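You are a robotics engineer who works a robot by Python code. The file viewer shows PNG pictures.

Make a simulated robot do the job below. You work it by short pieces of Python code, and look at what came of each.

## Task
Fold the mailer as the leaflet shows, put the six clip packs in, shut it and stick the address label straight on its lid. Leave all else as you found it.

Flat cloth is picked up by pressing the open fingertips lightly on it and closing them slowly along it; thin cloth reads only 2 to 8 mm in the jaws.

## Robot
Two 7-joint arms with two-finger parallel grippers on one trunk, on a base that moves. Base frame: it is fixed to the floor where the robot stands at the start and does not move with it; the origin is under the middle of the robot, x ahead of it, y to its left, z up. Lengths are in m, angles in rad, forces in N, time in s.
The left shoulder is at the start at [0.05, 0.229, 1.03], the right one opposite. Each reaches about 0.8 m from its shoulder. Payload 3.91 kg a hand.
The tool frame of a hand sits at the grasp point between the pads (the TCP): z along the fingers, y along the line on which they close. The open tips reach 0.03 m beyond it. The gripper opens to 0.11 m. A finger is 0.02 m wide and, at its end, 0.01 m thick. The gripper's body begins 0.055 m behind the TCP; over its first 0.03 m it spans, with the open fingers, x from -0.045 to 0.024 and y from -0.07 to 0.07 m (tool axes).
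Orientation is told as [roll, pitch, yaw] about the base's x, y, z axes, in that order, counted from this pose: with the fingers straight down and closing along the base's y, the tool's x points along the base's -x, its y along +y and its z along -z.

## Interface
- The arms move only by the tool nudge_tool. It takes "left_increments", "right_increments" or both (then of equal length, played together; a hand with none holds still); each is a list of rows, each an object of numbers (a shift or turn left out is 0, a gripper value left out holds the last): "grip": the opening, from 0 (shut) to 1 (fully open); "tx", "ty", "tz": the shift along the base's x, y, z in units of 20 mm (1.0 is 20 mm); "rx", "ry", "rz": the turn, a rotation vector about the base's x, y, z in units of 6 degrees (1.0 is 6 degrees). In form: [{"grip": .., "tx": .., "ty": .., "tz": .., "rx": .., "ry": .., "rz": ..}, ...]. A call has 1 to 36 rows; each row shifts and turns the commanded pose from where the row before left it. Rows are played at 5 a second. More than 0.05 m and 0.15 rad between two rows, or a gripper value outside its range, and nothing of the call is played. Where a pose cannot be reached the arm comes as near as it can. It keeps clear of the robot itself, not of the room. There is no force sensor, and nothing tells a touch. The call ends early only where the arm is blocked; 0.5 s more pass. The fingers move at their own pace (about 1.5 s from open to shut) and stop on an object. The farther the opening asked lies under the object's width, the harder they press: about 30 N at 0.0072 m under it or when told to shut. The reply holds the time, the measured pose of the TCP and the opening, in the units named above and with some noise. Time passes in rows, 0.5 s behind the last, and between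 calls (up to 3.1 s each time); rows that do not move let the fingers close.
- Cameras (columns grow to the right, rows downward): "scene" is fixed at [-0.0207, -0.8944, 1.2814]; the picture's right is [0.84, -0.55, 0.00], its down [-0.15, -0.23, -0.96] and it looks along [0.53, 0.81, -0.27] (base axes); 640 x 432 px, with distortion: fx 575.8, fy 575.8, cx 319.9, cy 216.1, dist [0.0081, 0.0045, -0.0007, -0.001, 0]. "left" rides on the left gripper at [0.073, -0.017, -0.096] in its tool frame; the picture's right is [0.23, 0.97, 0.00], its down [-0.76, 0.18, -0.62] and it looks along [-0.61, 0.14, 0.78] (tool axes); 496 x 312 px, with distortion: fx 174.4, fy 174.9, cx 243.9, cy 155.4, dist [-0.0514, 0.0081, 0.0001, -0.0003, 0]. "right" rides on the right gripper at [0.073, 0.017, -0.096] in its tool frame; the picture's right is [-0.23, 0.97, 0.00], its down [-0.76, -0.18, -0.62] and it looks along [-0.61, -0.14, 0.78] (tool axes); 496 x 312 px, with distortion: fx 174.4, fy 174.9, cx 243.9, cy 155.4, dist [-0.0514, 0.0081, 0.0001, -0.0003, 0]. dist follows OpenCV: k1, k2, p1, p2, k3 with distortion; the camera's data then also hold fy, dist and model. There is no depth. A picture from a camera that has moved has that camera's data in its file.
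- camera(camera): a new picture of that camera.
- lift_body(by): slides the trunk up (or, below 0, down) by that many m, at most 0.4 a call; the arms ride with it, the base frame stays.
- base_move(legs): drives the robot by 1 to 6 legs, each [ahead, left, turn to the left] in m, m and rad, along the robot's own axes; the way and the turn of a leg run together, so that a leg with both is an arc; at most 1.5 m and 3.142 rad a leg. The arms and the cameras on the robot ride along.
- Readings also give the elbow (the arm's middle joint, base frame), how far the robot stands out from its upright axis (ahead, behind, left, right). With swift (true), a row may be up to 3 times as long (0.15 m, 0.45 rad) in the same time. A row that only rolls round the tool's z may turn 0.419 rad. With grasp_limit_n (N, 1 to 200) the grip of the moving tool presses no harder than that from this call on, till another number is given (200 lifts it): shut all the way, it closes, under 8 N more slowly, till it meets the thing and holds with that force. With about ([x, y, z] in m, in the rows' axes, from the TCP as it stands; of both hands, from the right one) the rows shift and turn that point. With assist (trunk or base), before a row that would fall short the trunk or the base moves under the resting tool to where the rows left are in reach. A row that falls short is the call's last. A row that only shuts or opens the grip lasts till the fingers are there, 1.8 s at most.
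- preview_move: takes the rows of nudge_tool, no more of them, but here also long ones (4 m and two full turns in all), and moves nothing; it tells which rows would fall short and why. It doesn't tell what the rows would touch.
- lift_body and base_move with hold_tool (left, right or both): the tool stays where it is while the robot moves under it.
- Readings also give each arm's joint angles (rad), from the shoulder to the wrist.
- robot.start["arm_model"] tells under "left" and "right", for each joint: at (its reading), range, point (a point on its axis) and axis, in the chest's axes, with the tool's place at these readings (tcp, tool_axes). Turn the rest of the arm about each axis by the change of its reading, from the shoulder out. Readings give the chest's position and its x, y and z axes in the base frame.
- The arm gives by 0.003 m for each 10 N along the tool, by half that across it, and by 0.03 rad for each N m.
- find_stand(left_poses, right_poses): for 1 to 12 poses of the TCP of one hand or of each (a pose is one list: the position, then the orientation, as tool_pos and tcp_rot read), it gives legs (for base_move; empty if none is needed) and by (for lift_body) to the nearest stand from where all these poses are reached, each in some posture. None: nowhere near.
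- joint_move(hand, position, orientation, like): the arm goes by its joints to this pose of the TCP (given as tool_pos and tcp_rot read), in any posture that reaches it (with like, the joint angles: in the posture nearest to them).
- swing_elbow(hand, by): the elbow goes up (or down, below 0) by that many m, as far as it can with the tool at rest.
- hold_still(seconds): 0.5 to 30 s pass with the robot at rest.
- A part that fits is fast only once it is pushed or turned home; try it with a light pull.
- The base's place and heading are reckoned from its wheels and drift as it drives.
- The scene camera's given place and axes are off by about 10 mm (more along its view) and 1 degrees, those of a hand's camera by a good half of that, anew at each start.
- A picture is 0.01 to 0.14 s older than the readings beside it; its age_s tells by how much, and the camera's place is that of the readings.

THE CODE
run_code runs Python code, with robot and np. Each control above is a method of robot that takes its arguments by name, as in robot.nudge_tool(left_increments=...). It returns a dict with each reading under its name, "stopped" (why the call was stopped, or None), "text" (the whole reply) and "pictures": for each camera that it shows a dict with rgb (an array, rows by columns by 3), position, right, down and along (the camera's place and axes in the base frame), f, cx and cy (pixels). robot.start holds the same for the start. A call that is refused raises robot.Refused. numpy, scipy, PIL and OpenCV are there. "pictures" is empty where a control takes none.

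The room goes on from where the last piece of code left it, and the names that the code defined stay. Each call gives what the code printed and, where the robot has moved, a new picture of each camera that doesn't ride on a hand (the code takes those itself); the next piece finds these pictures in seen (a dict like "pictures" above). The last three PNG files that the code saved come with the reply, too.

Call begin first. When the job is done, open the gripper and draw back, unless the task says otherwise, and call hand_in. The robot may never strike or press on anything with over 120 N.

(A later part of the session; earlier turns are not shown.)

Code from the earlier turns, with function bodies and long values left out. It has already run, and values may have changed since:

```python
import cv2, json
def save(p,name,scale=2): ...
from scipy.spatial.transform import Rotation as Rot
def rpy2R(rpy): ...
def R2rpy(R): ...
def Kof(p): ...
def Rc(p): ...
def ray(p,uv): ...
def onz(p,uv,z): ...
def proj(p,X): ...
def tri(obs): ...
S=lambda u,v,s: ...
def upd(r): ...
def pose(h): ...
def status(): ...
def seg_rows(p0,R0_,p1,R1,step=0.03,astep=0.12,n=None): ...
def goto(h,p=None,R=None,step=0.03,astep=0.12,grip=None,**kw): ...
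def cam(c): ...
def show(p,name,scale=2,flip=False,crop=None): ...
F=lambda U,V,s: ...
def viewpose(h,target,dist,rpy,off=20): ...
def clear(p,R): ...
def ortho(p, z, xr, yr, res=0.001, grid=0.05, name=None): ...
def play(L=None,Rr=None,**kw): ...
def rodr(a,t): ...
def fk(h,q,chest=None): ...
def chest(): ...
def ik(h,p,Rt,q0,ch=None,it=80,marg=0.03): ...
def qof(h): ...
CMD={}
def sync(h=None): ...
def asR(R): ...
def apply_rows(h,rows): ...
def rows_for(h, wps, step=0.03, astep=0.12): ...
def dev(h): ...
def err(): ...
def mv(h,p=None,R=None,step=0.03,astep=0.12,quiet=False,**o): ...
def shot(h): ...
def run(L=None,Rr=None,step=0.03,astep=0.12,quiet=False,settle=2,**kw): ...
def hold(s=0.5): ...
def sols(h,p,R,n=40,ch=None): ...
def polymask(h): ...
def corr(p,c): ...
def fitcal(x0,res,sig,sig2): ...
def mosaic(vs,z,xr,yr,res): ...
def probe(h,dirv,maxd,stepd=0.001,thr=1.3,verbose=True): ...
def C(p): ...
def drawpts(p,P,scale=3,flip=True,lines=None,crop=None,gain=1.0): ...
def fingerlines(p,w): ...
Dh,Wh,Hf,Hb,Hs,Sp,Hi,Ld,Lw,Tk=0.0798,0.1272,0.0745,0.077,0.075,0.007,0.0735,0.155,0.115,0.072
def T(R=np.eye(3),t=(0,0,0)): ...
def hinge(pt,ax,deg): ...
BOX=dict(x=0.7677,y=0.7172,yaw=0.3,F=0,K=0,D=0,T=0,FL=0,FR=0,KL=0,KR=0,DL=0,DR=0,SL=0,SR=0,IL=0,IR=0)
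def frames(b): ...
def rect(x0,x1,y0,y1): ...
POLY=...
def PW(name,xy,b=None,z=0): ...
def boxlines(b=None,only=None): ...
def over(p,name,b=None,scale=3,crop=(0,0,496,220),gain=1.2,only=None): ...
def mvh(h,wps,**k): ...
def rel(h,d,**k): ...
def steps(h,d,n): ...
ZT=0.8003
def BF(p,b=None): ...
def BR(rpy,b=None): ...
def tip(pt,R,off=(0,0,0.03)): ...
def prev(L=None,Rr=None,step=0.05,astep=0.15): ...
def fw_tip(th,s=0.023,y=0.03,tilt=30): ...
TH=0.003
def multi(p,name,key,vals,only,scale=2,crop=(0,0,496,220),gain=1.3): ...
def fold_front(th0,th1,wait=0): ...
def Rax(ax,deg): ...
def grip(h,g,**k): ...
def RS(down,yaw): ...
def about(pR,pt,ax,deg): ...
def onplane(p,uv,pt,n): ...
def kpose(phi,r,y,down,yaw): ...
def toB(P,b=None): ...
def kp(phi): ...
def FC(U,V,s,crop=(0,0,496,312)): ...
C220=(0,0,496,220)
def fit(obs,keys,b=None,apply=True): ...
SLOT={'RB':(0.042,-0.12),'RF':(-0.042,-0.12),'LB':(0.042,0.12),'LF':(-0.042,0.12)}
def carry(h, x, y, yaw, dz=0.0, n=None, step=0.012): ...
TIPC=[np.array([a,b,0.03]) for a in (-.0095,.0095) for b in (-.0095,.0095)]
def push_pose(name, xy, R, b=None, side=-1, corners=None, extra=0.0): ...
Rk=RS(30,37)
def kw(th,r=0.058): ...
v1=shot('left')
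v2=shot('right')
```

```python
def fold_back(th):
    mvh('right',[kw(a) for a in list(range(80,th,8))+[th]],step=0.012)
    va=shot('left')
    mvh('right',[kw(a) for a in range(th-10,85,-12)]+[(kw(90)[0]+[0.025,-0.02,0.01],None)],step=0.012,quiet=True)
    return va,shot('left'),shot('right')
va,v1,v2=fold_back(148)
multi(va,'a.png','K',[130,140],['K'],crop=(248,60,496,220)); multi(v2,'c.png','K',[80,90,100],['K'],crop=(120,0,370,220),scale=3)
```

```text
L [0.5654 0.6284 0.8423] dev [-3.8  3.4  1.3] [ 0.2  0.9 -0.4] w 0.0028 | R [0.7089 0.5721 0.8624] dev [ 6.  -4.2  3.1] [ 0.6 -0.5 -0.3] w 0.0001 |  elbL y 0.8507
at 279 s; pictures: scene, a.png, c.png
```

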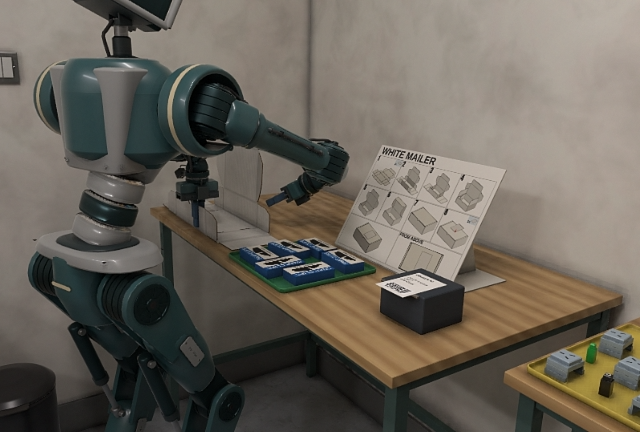

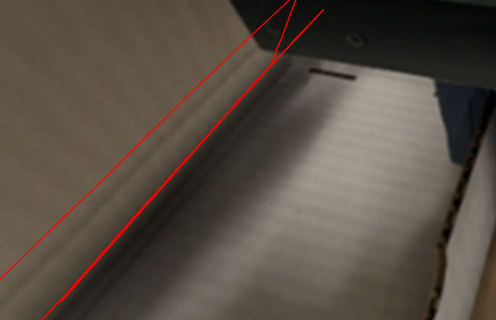

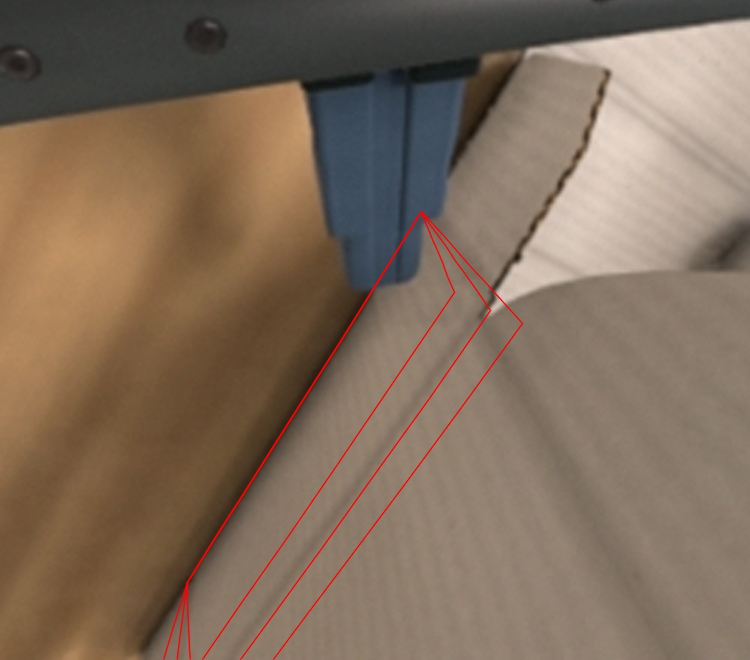

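```python
BOX.update(K=90,D=-5)
def hand_parts(h,w):
    s=-1 if h=='left' else 1
    P={'body':('box',(-.045,.024,-.072,.072,-.085,-.055)),'hous':('box',(-.045,.028,-.072,.072,-.12,-.085)),
       'wrist':('cap',((0,0,-.15),(0,0,-.20),.05)),'cam':('cap',((.078,s*.018,-.103),(.05,s*.012,-.16),.028))}
    for k,sg in (('f1',1),('f2',-1)):
        a,b_=sorted((sg*w/2,sg*(w/2+.010))); P[k+'t']=('box',(-.01,.01,a,b_,.008,.03))
        a,b_=sorted((sg*w/2,sg*(w/2+.016))); P[k]=('box',(-.01,.01,a,b_,-.055,.008))
    return P
def sdf(part,X):
    k,a=part
    if k=='box':
        c=np.array([a[0]+a[1],a[2]+a[3],a[4]+a[5]])/2; e=np.array([a[1]-a[0],a[3]-a[2],a[5]-a[4]])/2; q=np.abs(X-c)-e
        return np.linalg.norm(np.maximum(q,0),axis=1)+np.minimum(q.max(1),0)
    A,B,r=np.array(a[0]),np.array(a[1]),a[2]; t=np.clip((X-A)@(B-A)/((B-A)@(B-A)),0,1)
    return np.linalg.norm(X-A-t[:,None]*(B-A),axis=1)-r
_sp=np.random.default_rng(1).normal(size=(120,3)); _sp/=np.linalg.norm(_sp,axis=1)[:,None]
def cloud(part):
    k,a=part
    if k=='box':
        g=[np.linspace(a[2*i],a[2*i+1],max(2,int((a[2*i+1]-a[2*i])/0.012)+1)) for i in range(3)]
        return np.stack(np.meshgrid(*g),-1).reshape(-1,3)
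    return np.vstack([np.array(a[0])+t*(np.array(a[1])-a[0])+_sp*a[2] for t in (0,.5,1)])
import matplotlib.path as mpath
def _pp(P):
    P=np.array(P); g=np.stack(np.meshgrid(np.arange(P[:,0].min(),P[:,0].max(),0.007),np.arange(P[:,1].min(),P[:,1].max(),0.007)),-1).reshape(-1,2)
    g=g[[cv2.pointPolygonTest(P.astype(np.float32),(float(a),float(b)),False)>0 for a,b in g]]
    e=np.vstack([np.linspace(P[i],P[(i+1)%len(P)],int(np.linalg.norm(P[i]-P[(i+1)%len(P)])/0.004)+2) for i in range(len(P))])
    g=np.vstack([g,e]); return np.c_[g,np.full(len(g),-0.0015),np.ones(len(g))]
PP={n:_pp(P) for n,P in POLY.items()}
LEAF=np.array([[0.835+0.147*t+0.025*s,0.325-0.42*s,0.80+0.28*t] for t in np.linspace(0,1,20) for s in np.linspace(0,1,25)])
TRAYP=np.array([[a,c,0.838] for a in np.linspace(0.545,0.805,20) for c in np.linspace(0.10,0.378,20)])
def check(h,pR,w=0.0,b=None,other=None,ow=0.003,lim=0.012,skip=(),tray=True):
    p,R=pR[0],asR(pR[1]); parts=hand_parts(h,w); out={}
    f=frames(b or BOX)
    obs={n:(PP[n]@f[n].T)[:,:3] for n in PP if n not in skip}; obs['leaf']=LEAF
    if tray: obs['tray']=TRAYP
    if other is not None:
        oh='left' if h=='right' else 'right'
        obs['other']=np.vstack([cloud(q) for q in hand_parts(oh,ow).values()])@asR(other[1]).T+other[0]
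    for k,q in parts.items():
        for n,X in obs.items():
            d=sdf(q,(X-p)@R).min()-(0.0015 if n in PP else 0)
            if d<(lim if k[0]!='f' or n not in PP else 0.002): out[k+'-'+n]=int(round(d*1000))
        W=cloud(q)@R.T+p; ont=(W[:,0]>0.525)&(W[:,1]<0.96)
        if ont.any() and W[ont,2].min()-ZT<(lim if k[0]!='f' else 0.002): out[k+'-table']=int(round((W[ont,2].min()-ZT)*1000))
        if W[:,1].max()>1.01: out[k+'-wall']=int((1.035-W[:,1].max())*1000)
    return out
def ear_xy(n,r=0.056,z=0.028): return ((-Dh-z) if n[0]=='F' else (Dh+z),(0.123+r)*(1 if n[1]=='L' else -1))
def ear_pose(n,a,R,r=0.056,z=0.028): return push_pose(n,ear_xy(n,r,z),R,dict(BOX,**{n:a}))
def RKR(a): return Rax('z',BOX['yaw'])@RS(45,np.interp(a,[0,45,90,140],[30,5,-15,-35]))
def RFR(a): return Rax('z',BOX['yaw'])@RS(np.interp(a,[0,60,140],[60,55,50]),np.interp(a,[0,45,90,140],[-20,-10,5,25]))
Lg=(BF([-Dh-0.001,-0.01,0.038]),BR([0,0,270]))
for a in (-15,0,30,60,90,115,140):
    print(a,check('right',ear_pose('KR',a,RKR(a)),b=dict(BOX,KR=max(a,0)),other=Lg),check('right',ear_pose('FR',a,RFR(a)),b=dict(BOX,FR=max(a,0),KR=90),other=Lg))
```

```text
Traceback (most recent call last):
  File "code51", line 25, in <module>
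    import matplotlib.path as mpath
ModuleNotFoundError: No module named 'matplotlib'
at 279 s; pictures: none, as the robot has not moved
```

```python
def _pp(P):
    P=np.array(P); g=np.stack(np.meshgrid(np.arange(P[:,0].min(),P[:,0].max(),0.007),np.arange(P[:,1].min(),P[:,1].max(),0.007)),-1).reshape(-1,2)
    g=g[[cv2.pointPolygonTest(P.astype(np.float32),(float(a),float(b)),False)>0 for a,b in g]]
    e=np.vstack([np.linspace(P[i],P[(i+1)%len(P)],int(np.linalg.norm(P[i]-P[(i+1)%len(P)])/0.004)+2) for i in range(len(P))])
    g=np.vstack([g,e]); return np.c_[g,np.full(len(g),-0.0015),np.ones(len(g))]
PP={n:_pp(P) for n,P in POLY.items()}
LEAF=np.array([[0.835+0.147*t+0.025*s,0.325-0.42*s,0.80+0.28*t] for t in np.linspace(0,1,20) for s in np.linspace(0,1,25)])
TRAYP=np.array([[a,c,0.838] for a in np.linspace(0.545,0.805,20) for c in np.linspace(0.10,0.378,20)])
def check(h,pR,w=0.0,b=None,other=None,ow=0.003,lim=0.012,skip=(),tray=True):
    p,R=pR[0],asR(pR[1]); parts=hand_parts(h,w); out={}
    f=frames(b or BOX)
    obs={n:(PP[n]@f[n].T)[:,:3] for n in PP if n not in skip}; obs['leaf']=LEAF
    if tray: obs['tray']=TRAYP
    if other is not None:
        oh='left' if h=='right' else 'right'
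        obs['other']=np.vstack([cloud(q) for q in hand_parts(oh,ow).values()])@asR(other[1]).T+other[0]
    obs={n:(X-p)@R for n,X in obs.items()}
    for k,q in parts.items():
        for n,X in obs.items():
            d=sdf(q,X).min()-(0.0015 if n in PP else 0)
            if d<(lim if k[0]!='f' or n not in PP else -0.001): out[k+'-'+n]=int(round(d*1000))
        W=cloud(q)@R.T+p; ont=(W[:,0]>0.525)&(W[:,1]<0.96)
        if ont.any() and W[ont,2].min()-ZT<(lim if k[0]!='f' else 0.002): out[k+'-table']=int(round((W[ont,2].min()-ZT)*1000))
        if W[:,1].max()>1.01: out[k+'-wall']=int((1.035-W[:,1].max())*1000)
    return out
def ear_xy(n,r=0.056,z=0.028): return ((-Dh-z) if n[0]=='F' else (Dh+z),(0.123+r)*(1 if n[1]=='L' else -1))
def ear_pose(n,a,R,r=0.056,z=0.028): return push_pose(n,ear_xy(n,r,z),R,dict(BOX,**{n:a}))
def RKR(a): return Rax('z',BOX['yaw'])@RS(45,np.interp(a,[0,45,90,140],[30,5,-15,-35]))
def RFR(a): return Rax('z',BOX['yaw'])@RS(np.interp(a,[0,60,140],[60,55,50]),np.interp(a,[0,45,90,140],[-20,-10,5,25]))
Lg=(BF([-Dh-0.001,-0.01,0.038]),BR([0,0,270]))
for a in (-15,0,30,60,90,115,140):
    print(a,check('right',ear_pose('KR',a,RKR(a)),b=dict(BOX,KR=max(a,0)),other=Lg),check('right',ear_pose('FR',a,RFR(a)),b=dict(BOX,FR=max(a,0),KR=90),other=Lg))
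```

```text
-15 {} {}
0 {} {}
30 {'cam-DR': 1} {}
60 {'cam-DR': 11} {}
90 {'body-FR': 12} {}
115 {'body-FR': -3, 'hous-FR': 10} {}
140 {'body-F': 1, 'body-FR': -4, 'hous-FR': 5} {'body-KR': 2, 'body-DR': 8, 'hous-DR': 1}
at 279 s; pictures: none, as the robot has not moved
```

```python
def RKR(a): return Rax('z',BOX['yaw'])@RS(np.interp(a,[0,45,90,140],[38,42,50,55]),np.interp(a,[0,45,90,140],[30,8,-15,-35]))
def RFR(a): return Rax('z',BOX['yaw'])@RS(np.interp(a,[0,60,140],[60,58,62]),np.interp(a,[0,45,90,140],[-20,-10,0,10]))
Lg=(BF([-Dh-0.001,0.01,0.038]),BR([0,0,270]))
for a in (-15,0,30,60,90,115,145):
    print(a,check('right',ear_pose('FR',a,RFR(a),z=0.035),b=dict(BOX,FR=max(a,0)),other=Lg),check('right',ear_pose('KR',a,RKR(a),z=0.035),b=dict(BOX,KR=max(a,0),FR=90),other=Lg))
w=[([0.74,0.46,0.95],RS(50,10)),([0.60,0.47,0.96],RS(60,-15)),(ear_pose('FR',-15,RFR(0),z=0.035)[0]+[0,0,0.07],RFR(0))]+[ear_pose('FR',a,RFR(a),z=0.035) for a in (-15,0,30,60,90,115,145)]
prev(Rr=w)
```

```text
-15 {} {}
0 {'f1-FR': -2} {}
30 {} {'cam-DR': 11}
60 {} {'cam-DR': 10}
90 {} {}
115 {} {'body-DR': 8}
145 {} {'body-F': 9, 'body-FR': 6, 'body-DR': 6}
every row is in reach
at 279 s; pictures: scene
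```

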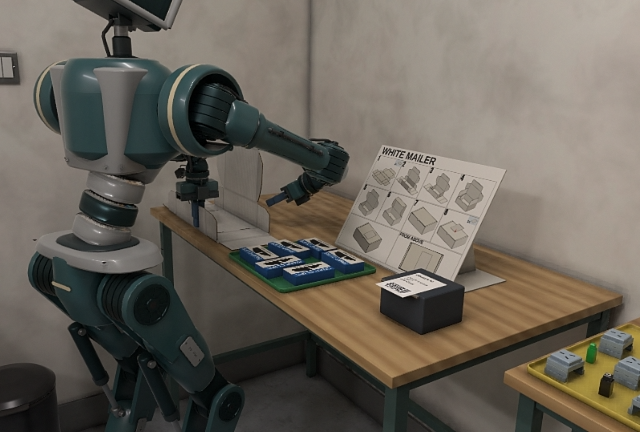

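```python
grip('left',0.22)
mv('left',BF([-Dh-0.001,0.02,0.038]),quiet=True); grip('left',0)
mvh('right',[(CMD['right'][0]+[0.01,-0.06,0.03],None)]+w[:4],quiet=True)
def fold_ear(h,n,Rf,a0,a1,back=70,z=0.035):
    mvh(h,[ear_pose(n,a,Rf(a),z=z) for a in list(np.arange(a0,a1-2,7.5))+[a1]],step=0.012)
    va=shot(h)
    mvh(h,[ear_pose(n,a,Rf(a),z=z) for a in np.arange(a1-10,back-1,-10)],step=0.015,quiet=True)
    return va,shot(h)
va,vb=fold_ear('right','FR',RFR,-7.5,138)
multi(va,'a.png','FR',[135],['FR','F','B'],crop=(100,0,400,200)); multi(vb,'b.png','FR',[80,90,100],['FR'],crop=(100,0,400,200))
v1=shot('left'); multi(v1,'c.png','FR',[90],['FR','B','K'])
```

```text
left width 0.0247
left width 0.0026
L [0.5705 0.7221 0.8433] dev [1.3 5.1 2.3] [ 0.1 -0.1  0.1] w 0.0028 | R [0.6206 0.5881 0.8637] dev [-0.9 -3.2 -0.8] [-0.   0.4  0.5] w 0.0001 |  elbL y 0.8773
at 293 s; pictures: scene, a.png, b.png, c.png
```

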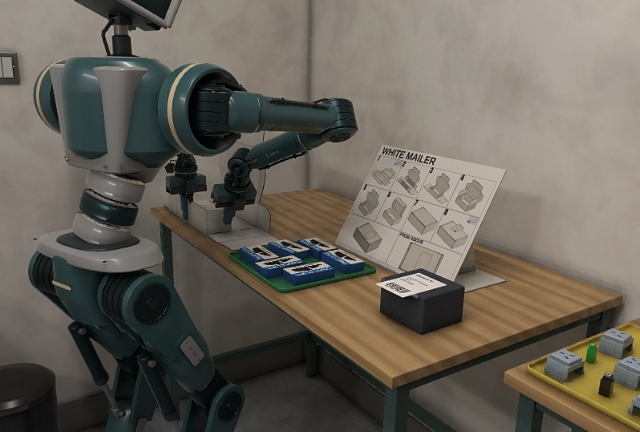

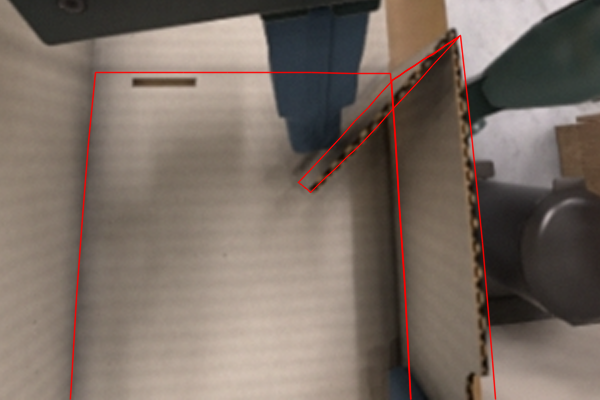

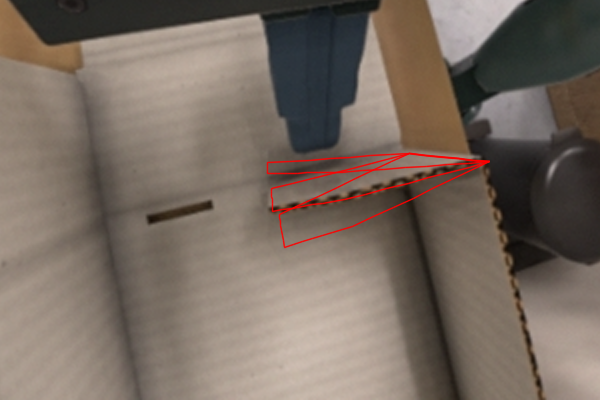

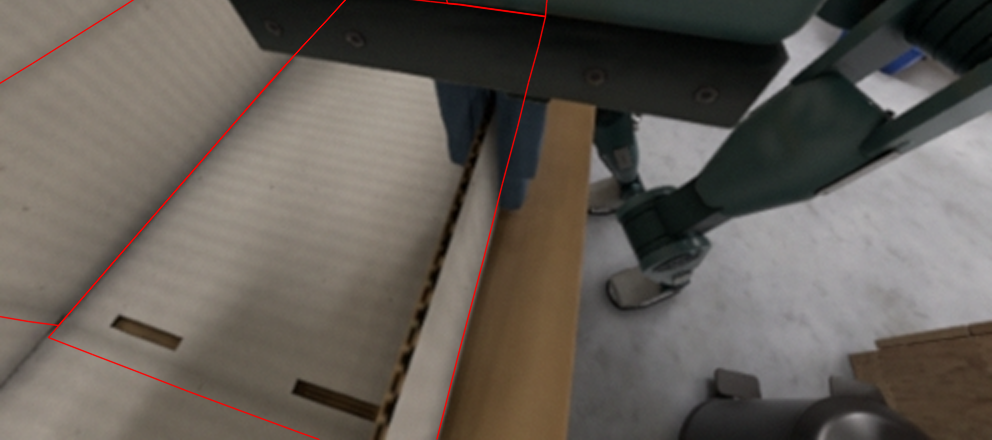

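```python
BOX['FR']=91
s=ear_pose('KR',-15,RKR(0),z=0.035)
w=[(CMD['right'][0]+[0,-0.04,0.04],None),(BF([0.02,-0.27,0.12]),RS(55,10)),(s[0]+[0.005,-0.055,0.04],s[1]),(s[0]+[0.003,-0.04,0.0],s[1]),s]
for k in w: print(check('right',(k[0],k[1] if k[1] is not None else CMD['right'][1]),other=CMD['left']))
prev(Rr=w)
```

```text
{}
{}
{}
{}
{}
every row is in reach
at 293 s; pictures: scene
```

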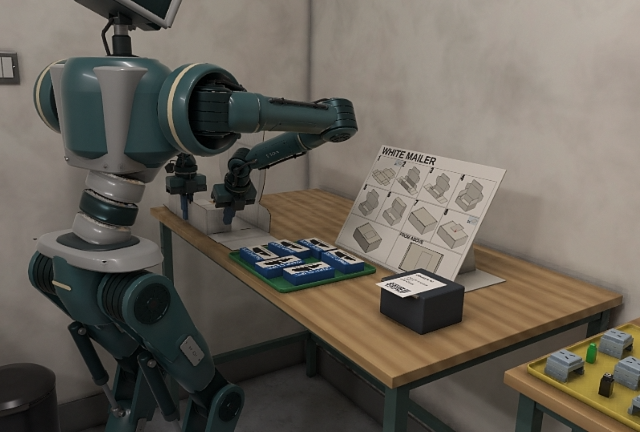

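```python
def pathcheck(h,wps,w=0.0,b=None,other='cmd',ow=0.003,lim=0.006,skip=(),n=4,tray=True):
    p0,Ra=CMD[h]; bad=[]
    if isinstance(other,str): other=CMD['left' if h=='right' else 'right']
    for i,k in enumerate(wps):
        p=p0 if k[0] is None else np.array(k[0],float); R=Ra if k[1] is None else asR(k[1]); rv=Rot.from_matrix(R@Ra.T).as_rotvec()
        for s in np.linspace(0,1,n+1)[1:]:
            c=check(h,(p0+s*(p-p0),Rot.from_rotvec(rv*s).as_matrix()@Ra),w,b,other,ow,lim,skip,tray)
            if c: bad.append((i,round(float(s),2),c))
        p0,Ra=p,R
    return bad
def safe(h,wps,w=0.0,minclear=0,ck={},**k):
    bad=pathcheck(h,wps,w,**ck)
    if bad: print('near',bad[:8])
    if any(v<minclear for _,_,c in bad for v in c.values()): raise RuntimeError('path not clear')
    return mvh(h,wps,**k)
safe('right',w,quiet=True)
va,vb=fold_ear('right','KR',RKR,-7.5,139,back=65)
multi(va,'a.png','KR',[135],['KR','K','B','FR'],crop=(100,0,400,200)); multi(vb,'b.png','KR',[80,90,100],['KR'],crop=(100,0,400,200))
```

```text
L [0.5706 0.7219 0.8433] dev [1.4 4.9 2.3] [ 0.1 -0.1  0.3] w 0.0028 | R [0.6723 0.5903 0.8608] dev [-1.2 -3.3 -1.7] [ 0.3 -0.1  0.3] w 0.0001 |  elbL y 0.8791
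at 303 s; pictures: scene, a.png, b.png
```

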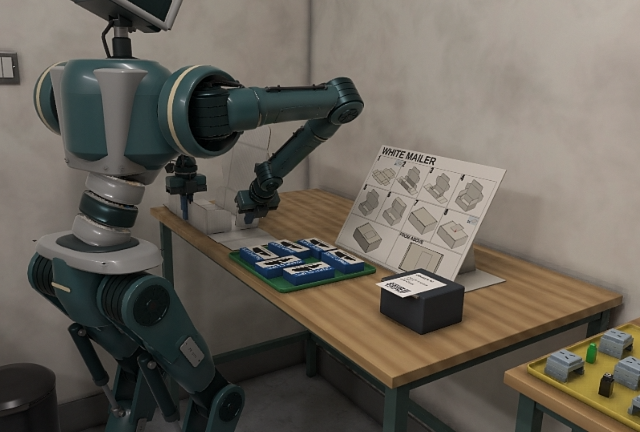

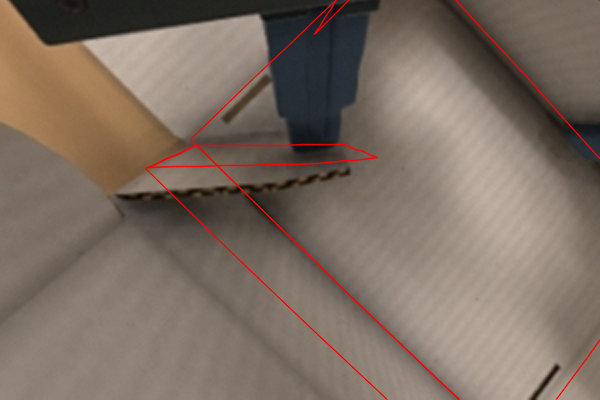

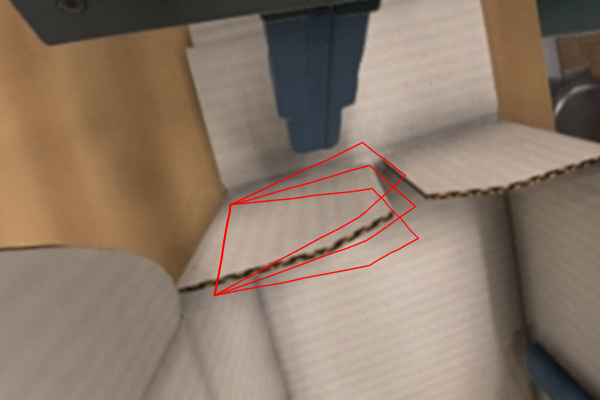

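```python
BOX['KR']=90
safe('right',[(CMD['right'][0]+[-0.01,-0.04,0.03],None),(BF([0.0,-0.27,0.15]),RS(25,0))],quiet=True)
v2=shot('right'); over(v2,'a.png',scale=3,crop=(60,0,440,200)); status()
```

```text
left [0.5705 0.7217 0.8432] [  0.1   0.2 -90. ] w 0.0028 q [0.953, 0.911, -1.311, 1.969, -2.005, 1.496, 2.196] elb [0.3181, 0.8783, 1.0627]
right [0.6492 0.4239 0.9526] [  0.6  65.3 -89. ] w 0.0001 q [1.517, 1.145, -2.138, 2.334, -0.288, -0.11, -1.709] elb [0.6692, -0.0213, 1.1633]
t 304.4 stopped None base [0.2937, 0.3689, 0.402] chest [0.2949, 0.3687, 1.1791]
at 304 s; pictures: scene, a.png
```

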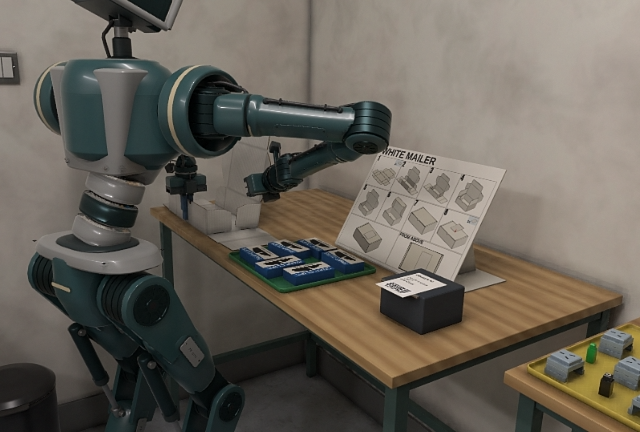

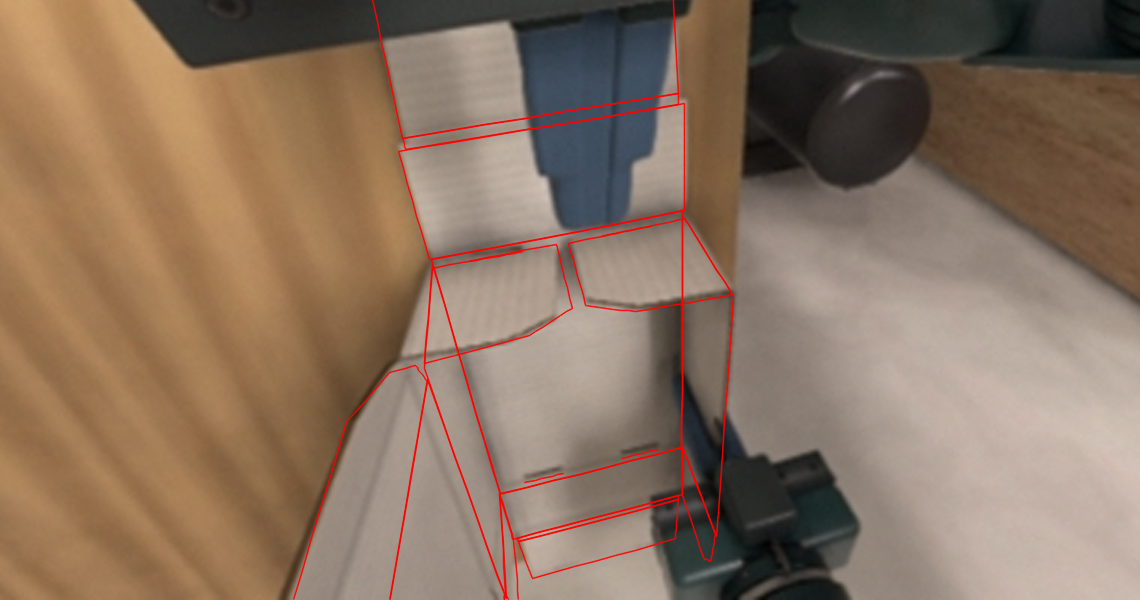

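```python
BOX.update(K=82,KR=88,D=0)
grip('left',0.3)
mvh('left',[(CMD['left'][0]+[0,0,0.09],None),([0.50,0.76,0.97],[0,0,200]),([0.43,0.79,0.97],[0,0,130],dict(grip=0))],quiet=True)
Rr_=BR([0,0,-90])
safe('right',[(BF([-0.04,-0.22,0.17]),RS(60,0),dict(grip=0.35)),(BF([-Dh-0.002,-0.06,0.135]),Rr_),(BF([-Dh-0.002,-0.06,0.04]),Rr_)],w=0.038)
v2=shot('right'); over(v2,'a.png',scale=2); status()
```

```text
left width 0.0325
L [0.4291 0.7921 0.97  ] dev [-0.9  2.1  0. ] [-0.1 -0.3 -0.1] w 0.0 | R [0.5668 0.6344 0.8433] dev [-1.4 -2.6  0.3] [0.4 0.2 0.2] w 0.038 |  elbL y 0.8927
left [0.4291 0.7921 0.97  ] [ -0.2   0.3 129.9] w 0.0 q [1.051, 1.585, -1.138, 2.384, -1.63, 1.501, -0.473] elb [0.1432, 0.8927, 1.1782]
right [0.5668 0.6344 0.8433] [ -0.2   0.4 -89.8] w 0.038 q [1.422, -0.202, -1.904, 1.365, 1.485, -1.239, -2.71] elb [0.6708, 0.3653, 1.1323]
t 315.4 stopped None base [0.2937, 0.3689, 0.402] chest [0.2944, 0.3685, 1.1799]
at 315 s; pictures: scene, a.png
```

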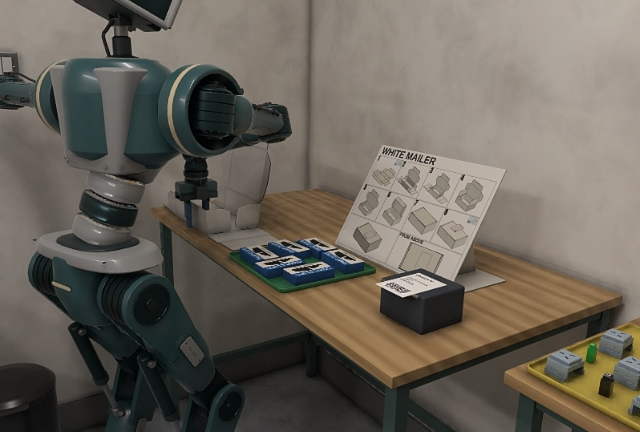

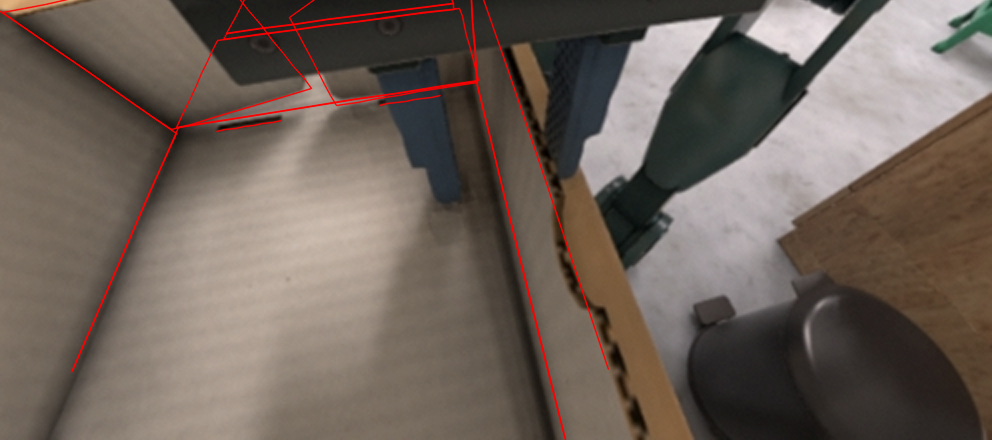

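```python
mvh('right',[(CMD['right'][0]+[0,0,0.11],None),([0.62,0.42,1.05],None),([0.66,0.33,1.10],RS(70,0))],quiet=True); status()
def unflip(h):
    q=qof(h).copy(); q[4]-=np.sign(q[4])*np.pi; q[5]*=-1; q[6]-=np.sign(q[6])*np.pi
    p,R=CMD[h]; print('like',q)
    r=upd(robot.joint_move(hand=h,position=[float(a) for a in p],orientation=[float(a) for a in R2rpy(R)],like=[float(a) for a in q])); status(); return r
r=unflip('right'); err()
```

```text
left [0.4278 0.7936 0.9697] [ -0.2   0.3 129.9] w 0.0 q [0.819, 1.587, -0.916, 2.382, -1.635, 1.491, -0.471] elb [0.1435, 0.8928, 1.1827]
right [0.6601 0.3256 1.0968] [ -0.3  20.3 -89.8] w 0.038 q [1.121, 1.031, -0.656, 2.389, 1.761, -1.738, -3.014] elb [0.6783, 0.0016, 1.123]
t 319.9 stopped None base [0.2937, 0.3689, 0.402] chest [0.2937, 0.3692, 1.1833]
like [ 1.121   1.031  -0.656   2.389  -1.3806  1.738   0.1276]
left [0.4278 0.7936 0.9699] [ -0.2   0.3 129.9] w 0.0 q [0.822, 1.587, -0.916, 2.382, -1.634, 1.494, -0.473] elb [0.1411, 0.8905, 1.1824]
right [0.6608 0.3296 1.1009] [  0.   19.9 -90. ] w 0.038 q [1.154, 1.005, -0.679, 2.375, -1.386, 1.752, 0.148] elb [0.6855, 0.0084, 1.1244]
t 325.0 stopped None base [0.2937, 0.3689, 0.402] chest [0.2943, 0.3699, 1.1815]
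L [0.4278 0.7936 0.9699] dev [-2.2  3.6 -0.1] [-0.1 -0.3 -0.1] w 0.0 | R [0.6608 0.3296 1.1009] dev [ 0.8 -0.4  0.9] [-0.1  0.  -0. ] w 0.038 |  elbL y 0.8905
at 325 s; pictures: scene
```

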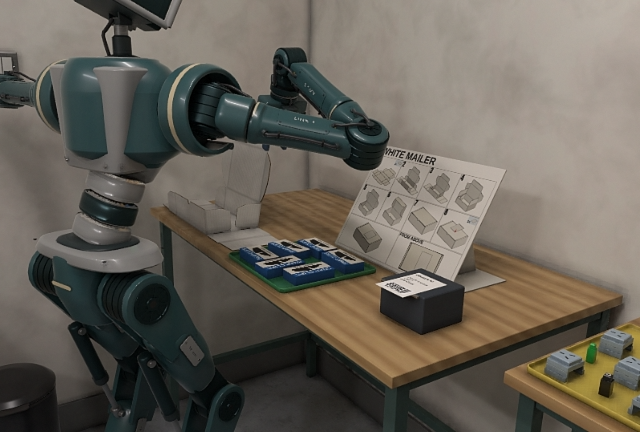

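```python
CMD['left']=(CMD['left'][0]+np.array([-0.0007,0.003,0.0012]),CMD['left'][1])
safe('right',[([0.60,0.52,1.0],Rr_),(BF([-Dh-0.001,-0.06,0.135]),Rr_),(BF([-Dh-0.001,-0.06,0.04]),Rr_)],w=0.038)
grip('right',0)
for c in ((0.68,0.69,15),(0.70,0.69,40),(0.70,0.675,70)):
    b=dict(BOX,x=c[0],y=c[1],yaw=c[2]); print(check('left',CMD['left'],b=b))
carry('right',0.68,0.69,15,dz=0.0005); carry('right',0.70,0.69,40); carry('right',0.70,0.675,70)
v2=shot('right'); over(v2,'a.png',scale=2); status()
```

```text
L [0.4278 0.7935 0.97  ] dev [-1.5  0.5 -1.2] [-0.1 -0.3 -0.1] w 0.0 | R [0.5691 0.6353 0.845 ] dev [-0.1 -1.7  2. ] [ 0.1 -0.1 -0.1] w 0.038 |  elbL y 0.8905
right width 0.0029
{}
{}
{}
L [0.4278 0.7935 0.9699] dev [-1.5  0.5 -1.3] [-0.1 -0.3 -0.1] w 0.0 | R [0.6165 0.6108 0.8448] dev [-1.  -0.3  1.3] [ 0.  -0.2  0.2] w 0.0024 |  elbL y 0.8913
L [0.4277 0.7934 0.97  ] dev [-1.6  0.4 -1.2] [-0.1 -0.3 -0.1] w 0.0 | R [0.6748 0.591  0.8454] dev [-1.9 -1.1  1.9] [ 0.2 -0.2 -0. ] w 0.0024 |  elbL y 0.8897
L [0.4277 0.7934 0.97  ] dev [-1.6  0.4 -1.2] [-0.1 -0.3 -0.1] w 0.0 | R [0.7287 0.578  0.8439] dev [-0.  -0.6  0.4] [ 0.2 -0.   0.2] w 0.0024 |  elbL y 0.8897
left [0.4277 0.7934 0.97  ] [ -0.2   0.3 129.9] w 0.0 q [0.82, 1.587, -0.918, 2.382, -1.635, 1.491, -0.471] elb [0.144, 0.8897, 1.1848]
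right [0.7287 0.578  0.8439] [  0.2   0.1 -19.8] w 0.0024 q [1.321, 0.094, -1.698, 1.229, -1.759, 1.346, -1.22] elb [0.7122, 0.2842, 1.1051]
t 335.5 stopped None base [0.2937, 0.3689, 0.402] chest [0.2949, 0.3691, 1.1829]
at 336 s; pictures: scene, a.png
```

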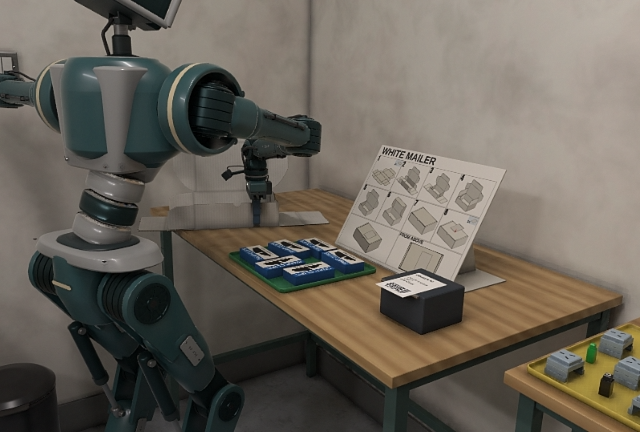

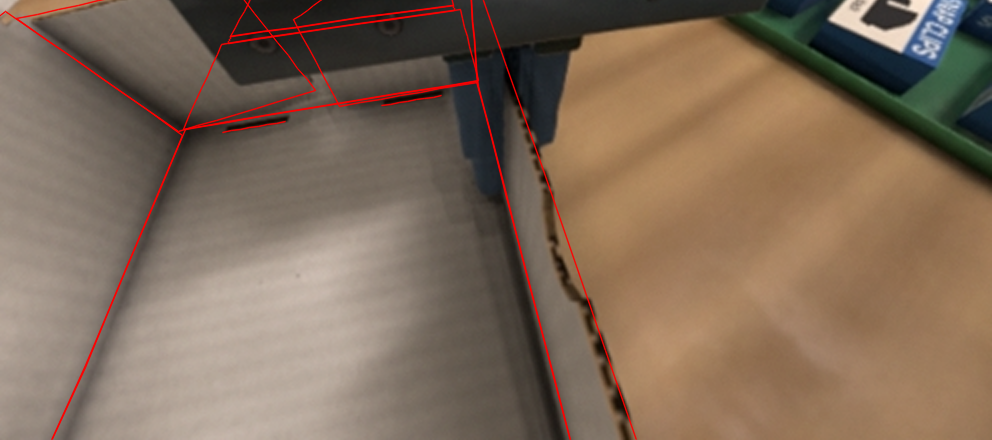

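```python
def LS(down,yaw): return Rax('z',-yaw)@Rax('x',-(90-down))@asR([0,0,90])
def RKL(a): return Rax('z',BOX['yaw'])@LS(np.interp(a,[0,45,90,140],[38,42,50,58]),np.interp(a,[0,45,90,140],[30,8,-15,-38]))
def RFL(a): return Rax('z',BOX['yaw'])@LS(np.interp(a,[0,60,140],[58,58,60]),np.interp(a,[0,45,90,140],[-22,-10,0,10]))
for a in (-15,0,30,60,90,115,140):
    print(a,check('left',ear_pose('FL',a,RFL(a),z=0.035),b=dict(BOX,FL=max(a,0)),other=CMD['right']),check('left',ear_pose('KL',a,RKL(a),z=0.03),b=dict(BOX,KL=max(a,0),FL=90),other=CMD['right']))
s=ear_pose('FL',-15,RFL(0),z=0.035)
w=[(BF([-0.05,0.25,0.16]),RFL(30)),(s[0]+[0,0,0.065],s[1]),s]
print(pathcheck('left',w))
def simq(h,wps,step=0.02):
    q=qof(h); p0,Ra=CMD[h]; out=[]
    for k in wps:
        p=p0 if k[0] is None else np.array(k[0],float); R=Ra if k[1] is None else asR(k[1]); rv=Rot.from_matrix(R@Ra.T).as_rotvec()
        n=int(max(np.linalg.norm(p-p0)/step,np.linalg.norm(rv)/0.1))+1
        for s in np.linspace(0,1,n+1)[1:]: q,e=ik(h,p0+s*(p-p0),Rot.from_rotvec(rv*s).as_matrix()@Ra,q,marg=0.0)
        pts=fk(h,q,chest())[2]; print(q.round(2),'e%.0f'%(e*1000),'elb',pts[3].round(2),'wr',pts[5].round(2)); p0,Ra=p,R
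simq('left',w+[ear_pose('FL',a,RFL(a),z=0.035) for a in (45,90,138)]+[ear_pose('KL',a,RKL(a),z=0.03) for a in (-15,45,90,138)])
```

```text
-15 {} {'wrist-wall': 8}
0 {} {'wrist-wall': 19}
30 {} {'cam-DL': 11}
60 {} {}
90 {} {}
115 {} {}
140 {} {}
[]
[ 0.6   1.75 -1.01  2.51 -1.97  0.69  0.42] e51 elb [0.12 0.88 1.22] wr [0.38 0.77 1.11]
[ 0.32  0.92 -0.81  2.51 -2.61  1.49  0.81] e59 elb [0.23 0.85 1.  ] wr [0.44 0.65 1.07]
[ 0.09  1.   -0.87  2.51 -2.86  1.29  0.85] e20 elb [0.18 0.84 1.  ] wr [0.4  0.64 1.02]
[ 0.14  1.26 -0.8   2.45 -2.58  0.96  0.62] e0 elb [0.16 0.88 1.08] wr [0.4  0.71 1.02]
[ 0.34  1.17 -0.82  2.27 -2.28  0.96  0.24] e0 elb [0.2  0.88 1.06] wr [0.46 0.74 1.03]
[ 0.49  1.   -0.88  2.14 -2.16  1.08  0.02] e0 elb [0.24 0.87 1.03] wr [0.51 0.73 1.03]
[ 0.33  1.16 -0.64  1.46 -0.96  1.05 -1.56] e0 elb [0.2  0.88 1.06] wr [0.46 0.97 0.96]
[ 0.14  1.44 -0.75  1.99 -1.24  0.35 -0.92] e0 elb [0.15 0.89 1.13] wr [0.41 0.86 0.98]
[ 0.18  1.23 -0.72  2.23 -2.51  0.77  0.55] e0 elb [0.17 0.88 1.07] wr [0.44 0.76 1.01]
[ 0.37  0.84 -0.74  2.15 -2.67  1.35  0.83] e0 elb [0.25 0.84 0.99] wr [0.52 0.71 1.03]
at 336 s; pictures: none, as the robot has not moved
```

```python
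carry('right',0.715,0.645,70)
r=upd(robot.lift_body(by=0.07,hold_tool='both')); print(r['text'].split('\n')[-1]); err(); status()
s=ear_pose('FL',-15,RFL(0),z=0.035)
w=[(BF([-0.03,0.25,0.13]),RFL(60)),(s[0]+[0,0,0.06],s[1]),s]
print(pathcheck('left',w),check('left',ear_pose('KL',-15,RKL(0),z=0.03)))
simq('left',w+[ear_pose('FL',a,RFL(a),z=0.035) for a in (45,138)]+[ear_pose('KL',a,RKL(a),z=0.03) for a in (-15,45,138)])
```

```text
L [0.4276 0.7936 0.97  ] dev [-1.7  0.6 -1.2] [-0.1 -0.3 -0.1] w 0.0 | R [0.7433 0.5484 0.8438] dev [-0.4 -0.2  0.3] [ 0.2 -0.1  0.3] w 0.0024 |  elbL y 0.8897
chest axes: [[0.9203, 0.3912, 0.0005], [-0.3912, 0.9203, 0.0], [-0.0004, -0.0002, 1.0]]
L [0.428  0.7937 0.9698] dev [-1.3  0.7 -1.4] [-0.  -0.4 -0.1] w 0.0 | R [0.7437 0.548  0.8438] dev [-0.  -0.6  0.3] [ 0.2 -0.1  0.2] w 0.0024 |  elbL y 0.8947
left [0.428  0.7937 0.9698] [ -0.3   0.3 129.9] w 0.0 q [0.709, 1.529, -1.066, 2.327, -1.848, 1.332, -0.452] elb [0.1588, 0.8947, 1.2315]
right [0.7437 0.548  0.8438] [  0.2   0.  -19.8] w 0.0024 q [1.208, 0.138, -1.745, 1.159, -1.827, 1.227, -1.295] elb [0.7018, 0.2697, 1.1399]
t 338.6 stopped None base [0.2937, 0.3689, 0.402] chest [0.2932, 0.3678, 1.2526]
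[] {}
[ 0.48  1.49 -1.24  2.48 -2.63  0.72  0.7 ] e0 elb [0.15 0.89 1.22] wr [0.37 0.73 1.09]
[ 1.36  0.8  -2.2   2.51 -2.86  1.29  1.67] e13 elb [0.37 0.88 1.19] wr [0.41 0.6  1.09]
[ 1.56  0.37 -2.57  2.34 -2.86  1.19  2.15] e35 elb [0.48 0.81 1.23] wr [0.43 0.58 1.04]
[-0.29  0.67 -0.38  2.26 -2.73  1.13  0.11] e0 elb [0.13 0.75 1.01] wr [0.42 0.68 1.02]
[ 0.14  0.61 -0.56  1.98 -2.42  1.22 -0.25] e0 elb [0.23 0.77 1.  ] wr [0.52 0.7  1.03]
[ 0.16  0.8  -0.29  1.33 -1.37  1.19 -1.54] e0 elb [0.21 0.82 1.04] wr [0.48 0.94 0.96]
[-0.2   0.91 -0.25  1.85 -1.74  0.68 -0.85] e0 elb [0.14 0.81 1.06] wr [0.43 0.83 0.98]
[ 0.3   0.68 -0.8   1.97 -2.86  1.25  0.81] e0 elb [0.26 0.8  1.02] wr [0.53 0.68 1.03]
at 339 s; pictures: scene
```

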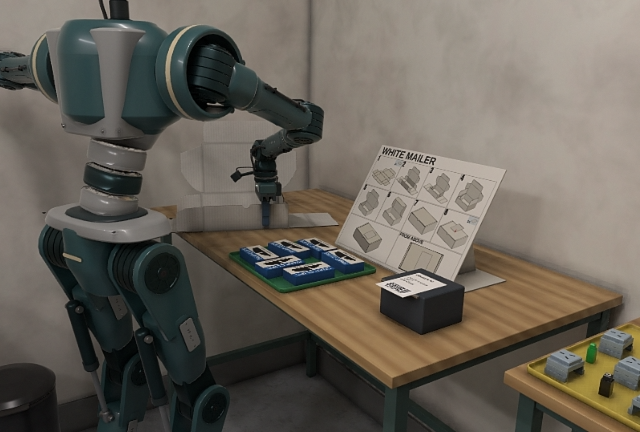

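```python
def RFL(a): return Rax('z',BOX['yaw'])@LS(np.interp(a,[0,60,140],[68,60,60]),np.interp(a,[0,45,90,140],[5,5,5,10]))
s=ear_pose('FL',-22,RFL(0),z=0.035)
w=[(BF([-0.03,0.25,0.13]),RFL(60)),(s[0]+[0,0,0.055],s[1]),s]
print(pathcheck('left',w),[check('left',ear_pose('FL',a,RFL(a),z=0.035),b=dict(BOX,FL=max(a,0)),other=CMD['right']) for a in (0,30,60,140)])
ww=w+[ear_pose('FL',a,RFL(a),z=0.035) for a in (0,45,90,138)]
simq('left',ww); prev(L=ww)
```

```text
[] [{'f2t-FL': -1, 'f2-FL': -7}, {'f2-FL': -1}, {}, {}]
[ 0.51  1.5  -1.21  2.43 -2.33  0.68  0.29] e0 elb [0.15 0.89 1.22] wr [0.38 0.74 1.1 ]
[ 0.58  0.96 -1.25  2.43 -2.5   1.29  0.54] e0 elb [0.26 0.87 1.1 ] wr [0.44 0.63 1.1 ]
[ 0.49  0.94 -1.31  2.3  -2.63  1.16  0.51] e0 elb [0.25 0.86 1.08] wr [0.44 0.63 1.04]
[ 0.5   1.01 -1.29  2.29 -2.57  1.09  0.47] e0 elb [0.24 0.87 1.1 ] wr [0.44 0.65 1.04]
[ 0.5   1.12 -1.26  2.21 -2.51  0.85  0.37] e0 elb [0.22 0.88 1.12] wr [0.44 0.7  1.03]
[ 0.58  1.05 -1.25  2.08 -2.4   0.82  0.28] e0 elb [0.24 0.88 1.11] wr [0.48 0.72 1.03]
[ 0.67  0.91 -1.27  1.98 -2.31  0.87  0.16] e0 elb [0.28 0.86 1.1 ] wr [0.52 0.7  1.03]
every row is in reach
at 339 s; pictures: scene
```

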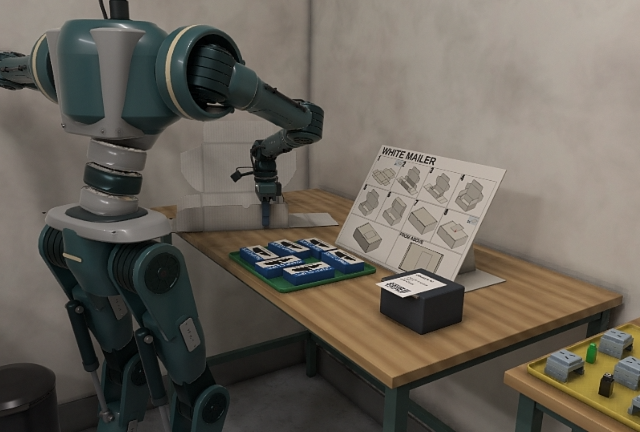

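```python
mvh('left',w[:1],quiet=True)
v1=shot('left'); over(v1,'c.png',scale=2)
mvh('left',w[1:],quiet=True)
va,vb=fold_ear('left','FL',RFL,-15,137)
multi(va,'a.png','FL',[135],['FL','F','B'],crop=(100,0,400,200)); multi(vb,'b.png','FL',[80,90,100],['FL'],crop=(100,0,400,200)); status()
```

```text
L [0.6046 0.6559 0.8626] dev [-0.1  0.4 -1.4] [0.1 0.1 0.5] w 0.0 | R [0.7434 0.5483 0.8441] dev [-0.3 -0.3  0.6] [ 0.3 -0.1 -0.1] w 0.0024 |  elbL y 0.8609
left [0.5524 0.6734 0.863 ] [ -0.2  30.1 155.2] w 0.0 q [0.522, 1.08, -1.222, 2.126, -2.44, 0.81, 0.293] elb [0.2264, 0.8761, 1.1126]
right [0.7434 0.548  0.8441] [  0.2   0.  -20. ] w 0.0024 q [1.206, 0.138, -1.745, 1.159, -1.827, 1.225, -1.293] elb [0.7018, 0.2697, 1.1399]
t 349.2 stopped None base [0.2937, 0.3689, 0.402] chest [0.2934, 0.3679, 1.2531]
at 349 s; pictures: scene, c.png, a.png, b.png
```

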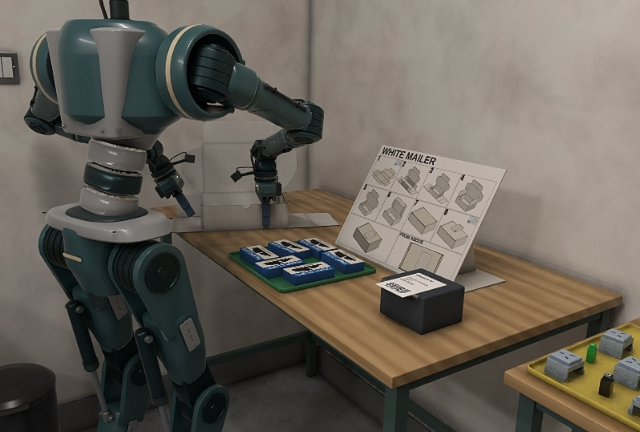

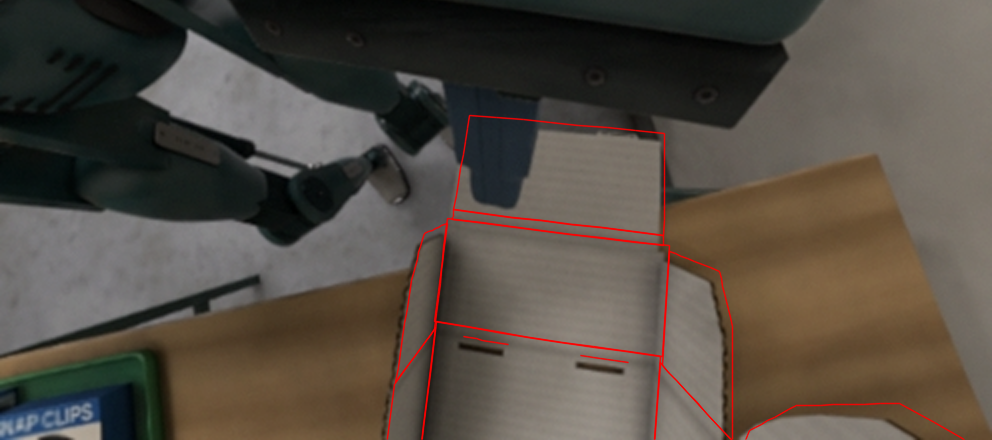

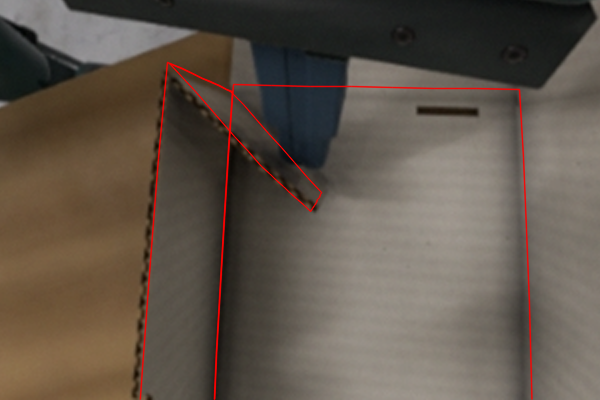

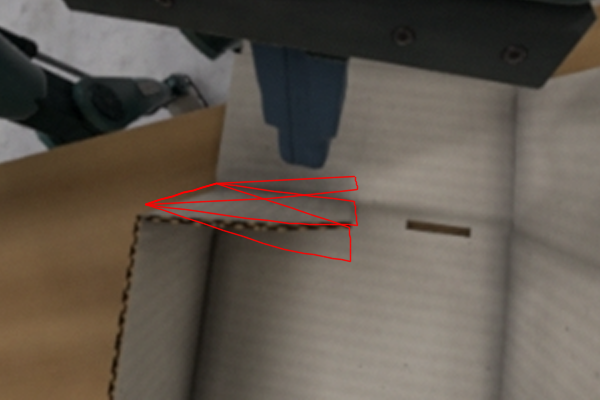

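```python
CE=(100,0,400,200)
fit([(v1,FC(481,349,2,C220),'B',SLOT['LF']),(v1,FC(600,368,2,C220),'B',SLOT['LB']),(va,FC(447,111,2,CE),'B',SLOT['LB']),(vb,FC(438,229,2,CE),'B',SLOT['LB']),(v2,FC(256,123,2,C220),'B',SLOT['RB']),
  (vb,FC(139,216,2,CE),'F',(-Dh-Hf,0.123)),(vb,FC(350,224,2,CE),'FL',(-Dh-.057,.199))][:4]+[(vb,FC(139,216,2,CE),'F',(-Dh-Hf,0.123))],['x','y','F'])
va,vb=fold_ear('left','FL',RFL,80,138)
multi(vb,'a.png','FL',[80,90,100],['FL'],crop=CE)
BOX['FL']=90
s=ear_pose('KL',-18,RKL(0),z=0.03)
ay=BF([0,1,0])-BF([0,0,0]); ax_=BF([1,0,0])-BF([0,0,0])
w=[(CMD['left'][0]+0.04*ay+[0,0,0.03],None),(BF([0.03,0.265,0.10]),Rax('z',BOX['yaw'])@LS(48,10)),(s[0]+0.042*ay+[0,0,0.02],s[1]),s]
print(pathcheck('left',w)); simq('left',w)
```

```text
{'x': 0.7195, 'y': 0.6419, 'F': 90.4} res px [0.8 0.8 0.3 1.  1.6]
L [0.61   0.6524 0.8616] dev [ 0.2  0.5 -2. ] [-0.1 -0.4  0.3] w 0.0 | R [0.7434 0.5481 0.8441] dev [-0.3 -0.5  0.6] [ 0.2 -0.1  0. ] w 0.0024 |  elbL y 0.8631
[]
[ 0.52  1.24 -1.21  2.26 -2.39  0.78  0.3 ] e0 elb [0.2  0.89 1.15] wr [0.43 0.73 1.06]
[ 0.51  1.55 -1.31  2.13 -1.59  0.23 -0.61] e0 elb [0.14 0.89 1.23] wr [0.37 0.82 1.04]
[ 0.54  1.22 -1.12  1.42 -0.69  0.86 -1.8 ] e0 elb [0.2  0.89 1.15] wr [0.45 0.96 0.98]
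[ 0.61  1.08 -1.15  1.32 -0.77  0.85 -1.75] e0 elb [0.24 0.88 1.12] wr [0.49 0.94 0.96]
at 354 s; pictures: scene, a.png
```

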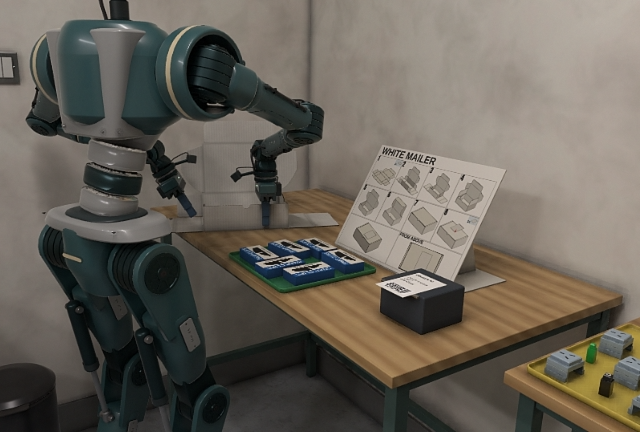

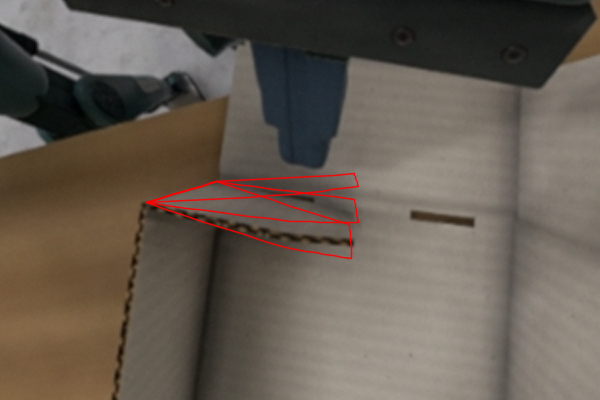

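```python
BOX['FL']=95
def RKL(a): return Rax('z',BOX['yaw'])@LS(np.interp(a,[0,45,90,140],[38,42,50,58]),np.interp(a,[0,45,90,140],[18,3,-15,-30]))
s=ear_pose('KL',-18,RKL(0),z=0.028)
w=[(CMD['left'][0]+0.04*ay+[0,0,0.03],None),(BF([0.03,0.265,0.10]),Rax('z',BOX['yaw'])@LS(48,10)),(s[0]+0.042*ay+[0,0,0.02],s[1]),s]
print([check('left',ear_pose('KL',a,RKL(a),z=0.028),b=dict(BOX,KL=max(a,0)),other=CMD['right']) for a in (-18,0,30,60,90,115,140)])
simq('left',w[2:])
safe('left',w,quiet=True); status()
va,vb=fold_ear('left','KL',RKL,-10,138,back=65,z=0.028)
multi(va,'a.png','KL',[135],['KL','K','B'],crop=CE); multi(vb,'b.png','KL',[80,90,100],['KL'],crop=CE)
```

```text
[{}, {'f1-KL': -2}, {}, {}, {}, {}, {'body-FL': 9, 'body-DL': 9}]
[ 0.38  1.28 -1.03  1.57 -0.65  0.61 -1.72] e0 elb [0.18 0.89 1.16] wr [0.42 0.93 0.98]
[ 0.48  1.14 -1.09  1.48 -0.77  0.6  -1.62] e0 elb [0.21 0.88 1.13] wr [0.46 0.91 0.96]
left [0.5789 0.8202 0.8444] [ -0.1  52.  142. ] w 0.0 q [0.531, 1.154, -1.161, 1.487, -0.719, 0.571, -1.646] elb [0.2152, 0.8856, 1.1331]
right [0.7433 0.548  0.844 ] [  0.2   0.  -20. ] w 0.0024 q [1.21, 0.14, -1.745, 1.161, -1.827, 1.229, -1.292] elb [0.7038, 0.2656, 1.1408]
t 356.8 stopped None base [0.2937, 0.3689, 0.402] chest [0.2925, 0.3688, 1.2515]
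L [0.6317 0.7035 0.861 ] dev [ 0.  -1.4 -1.6] [ 0.2 -0.1  0.2] w 0.0 | R [0.7437 0.548  0.844 ] dev [-0.  -0.6  0.5] [ 0.2 -0.2 -0.2] w 0.0024 |  elbL y 0.8741
at 364 s; pictures: scene, a.png, b.png
```

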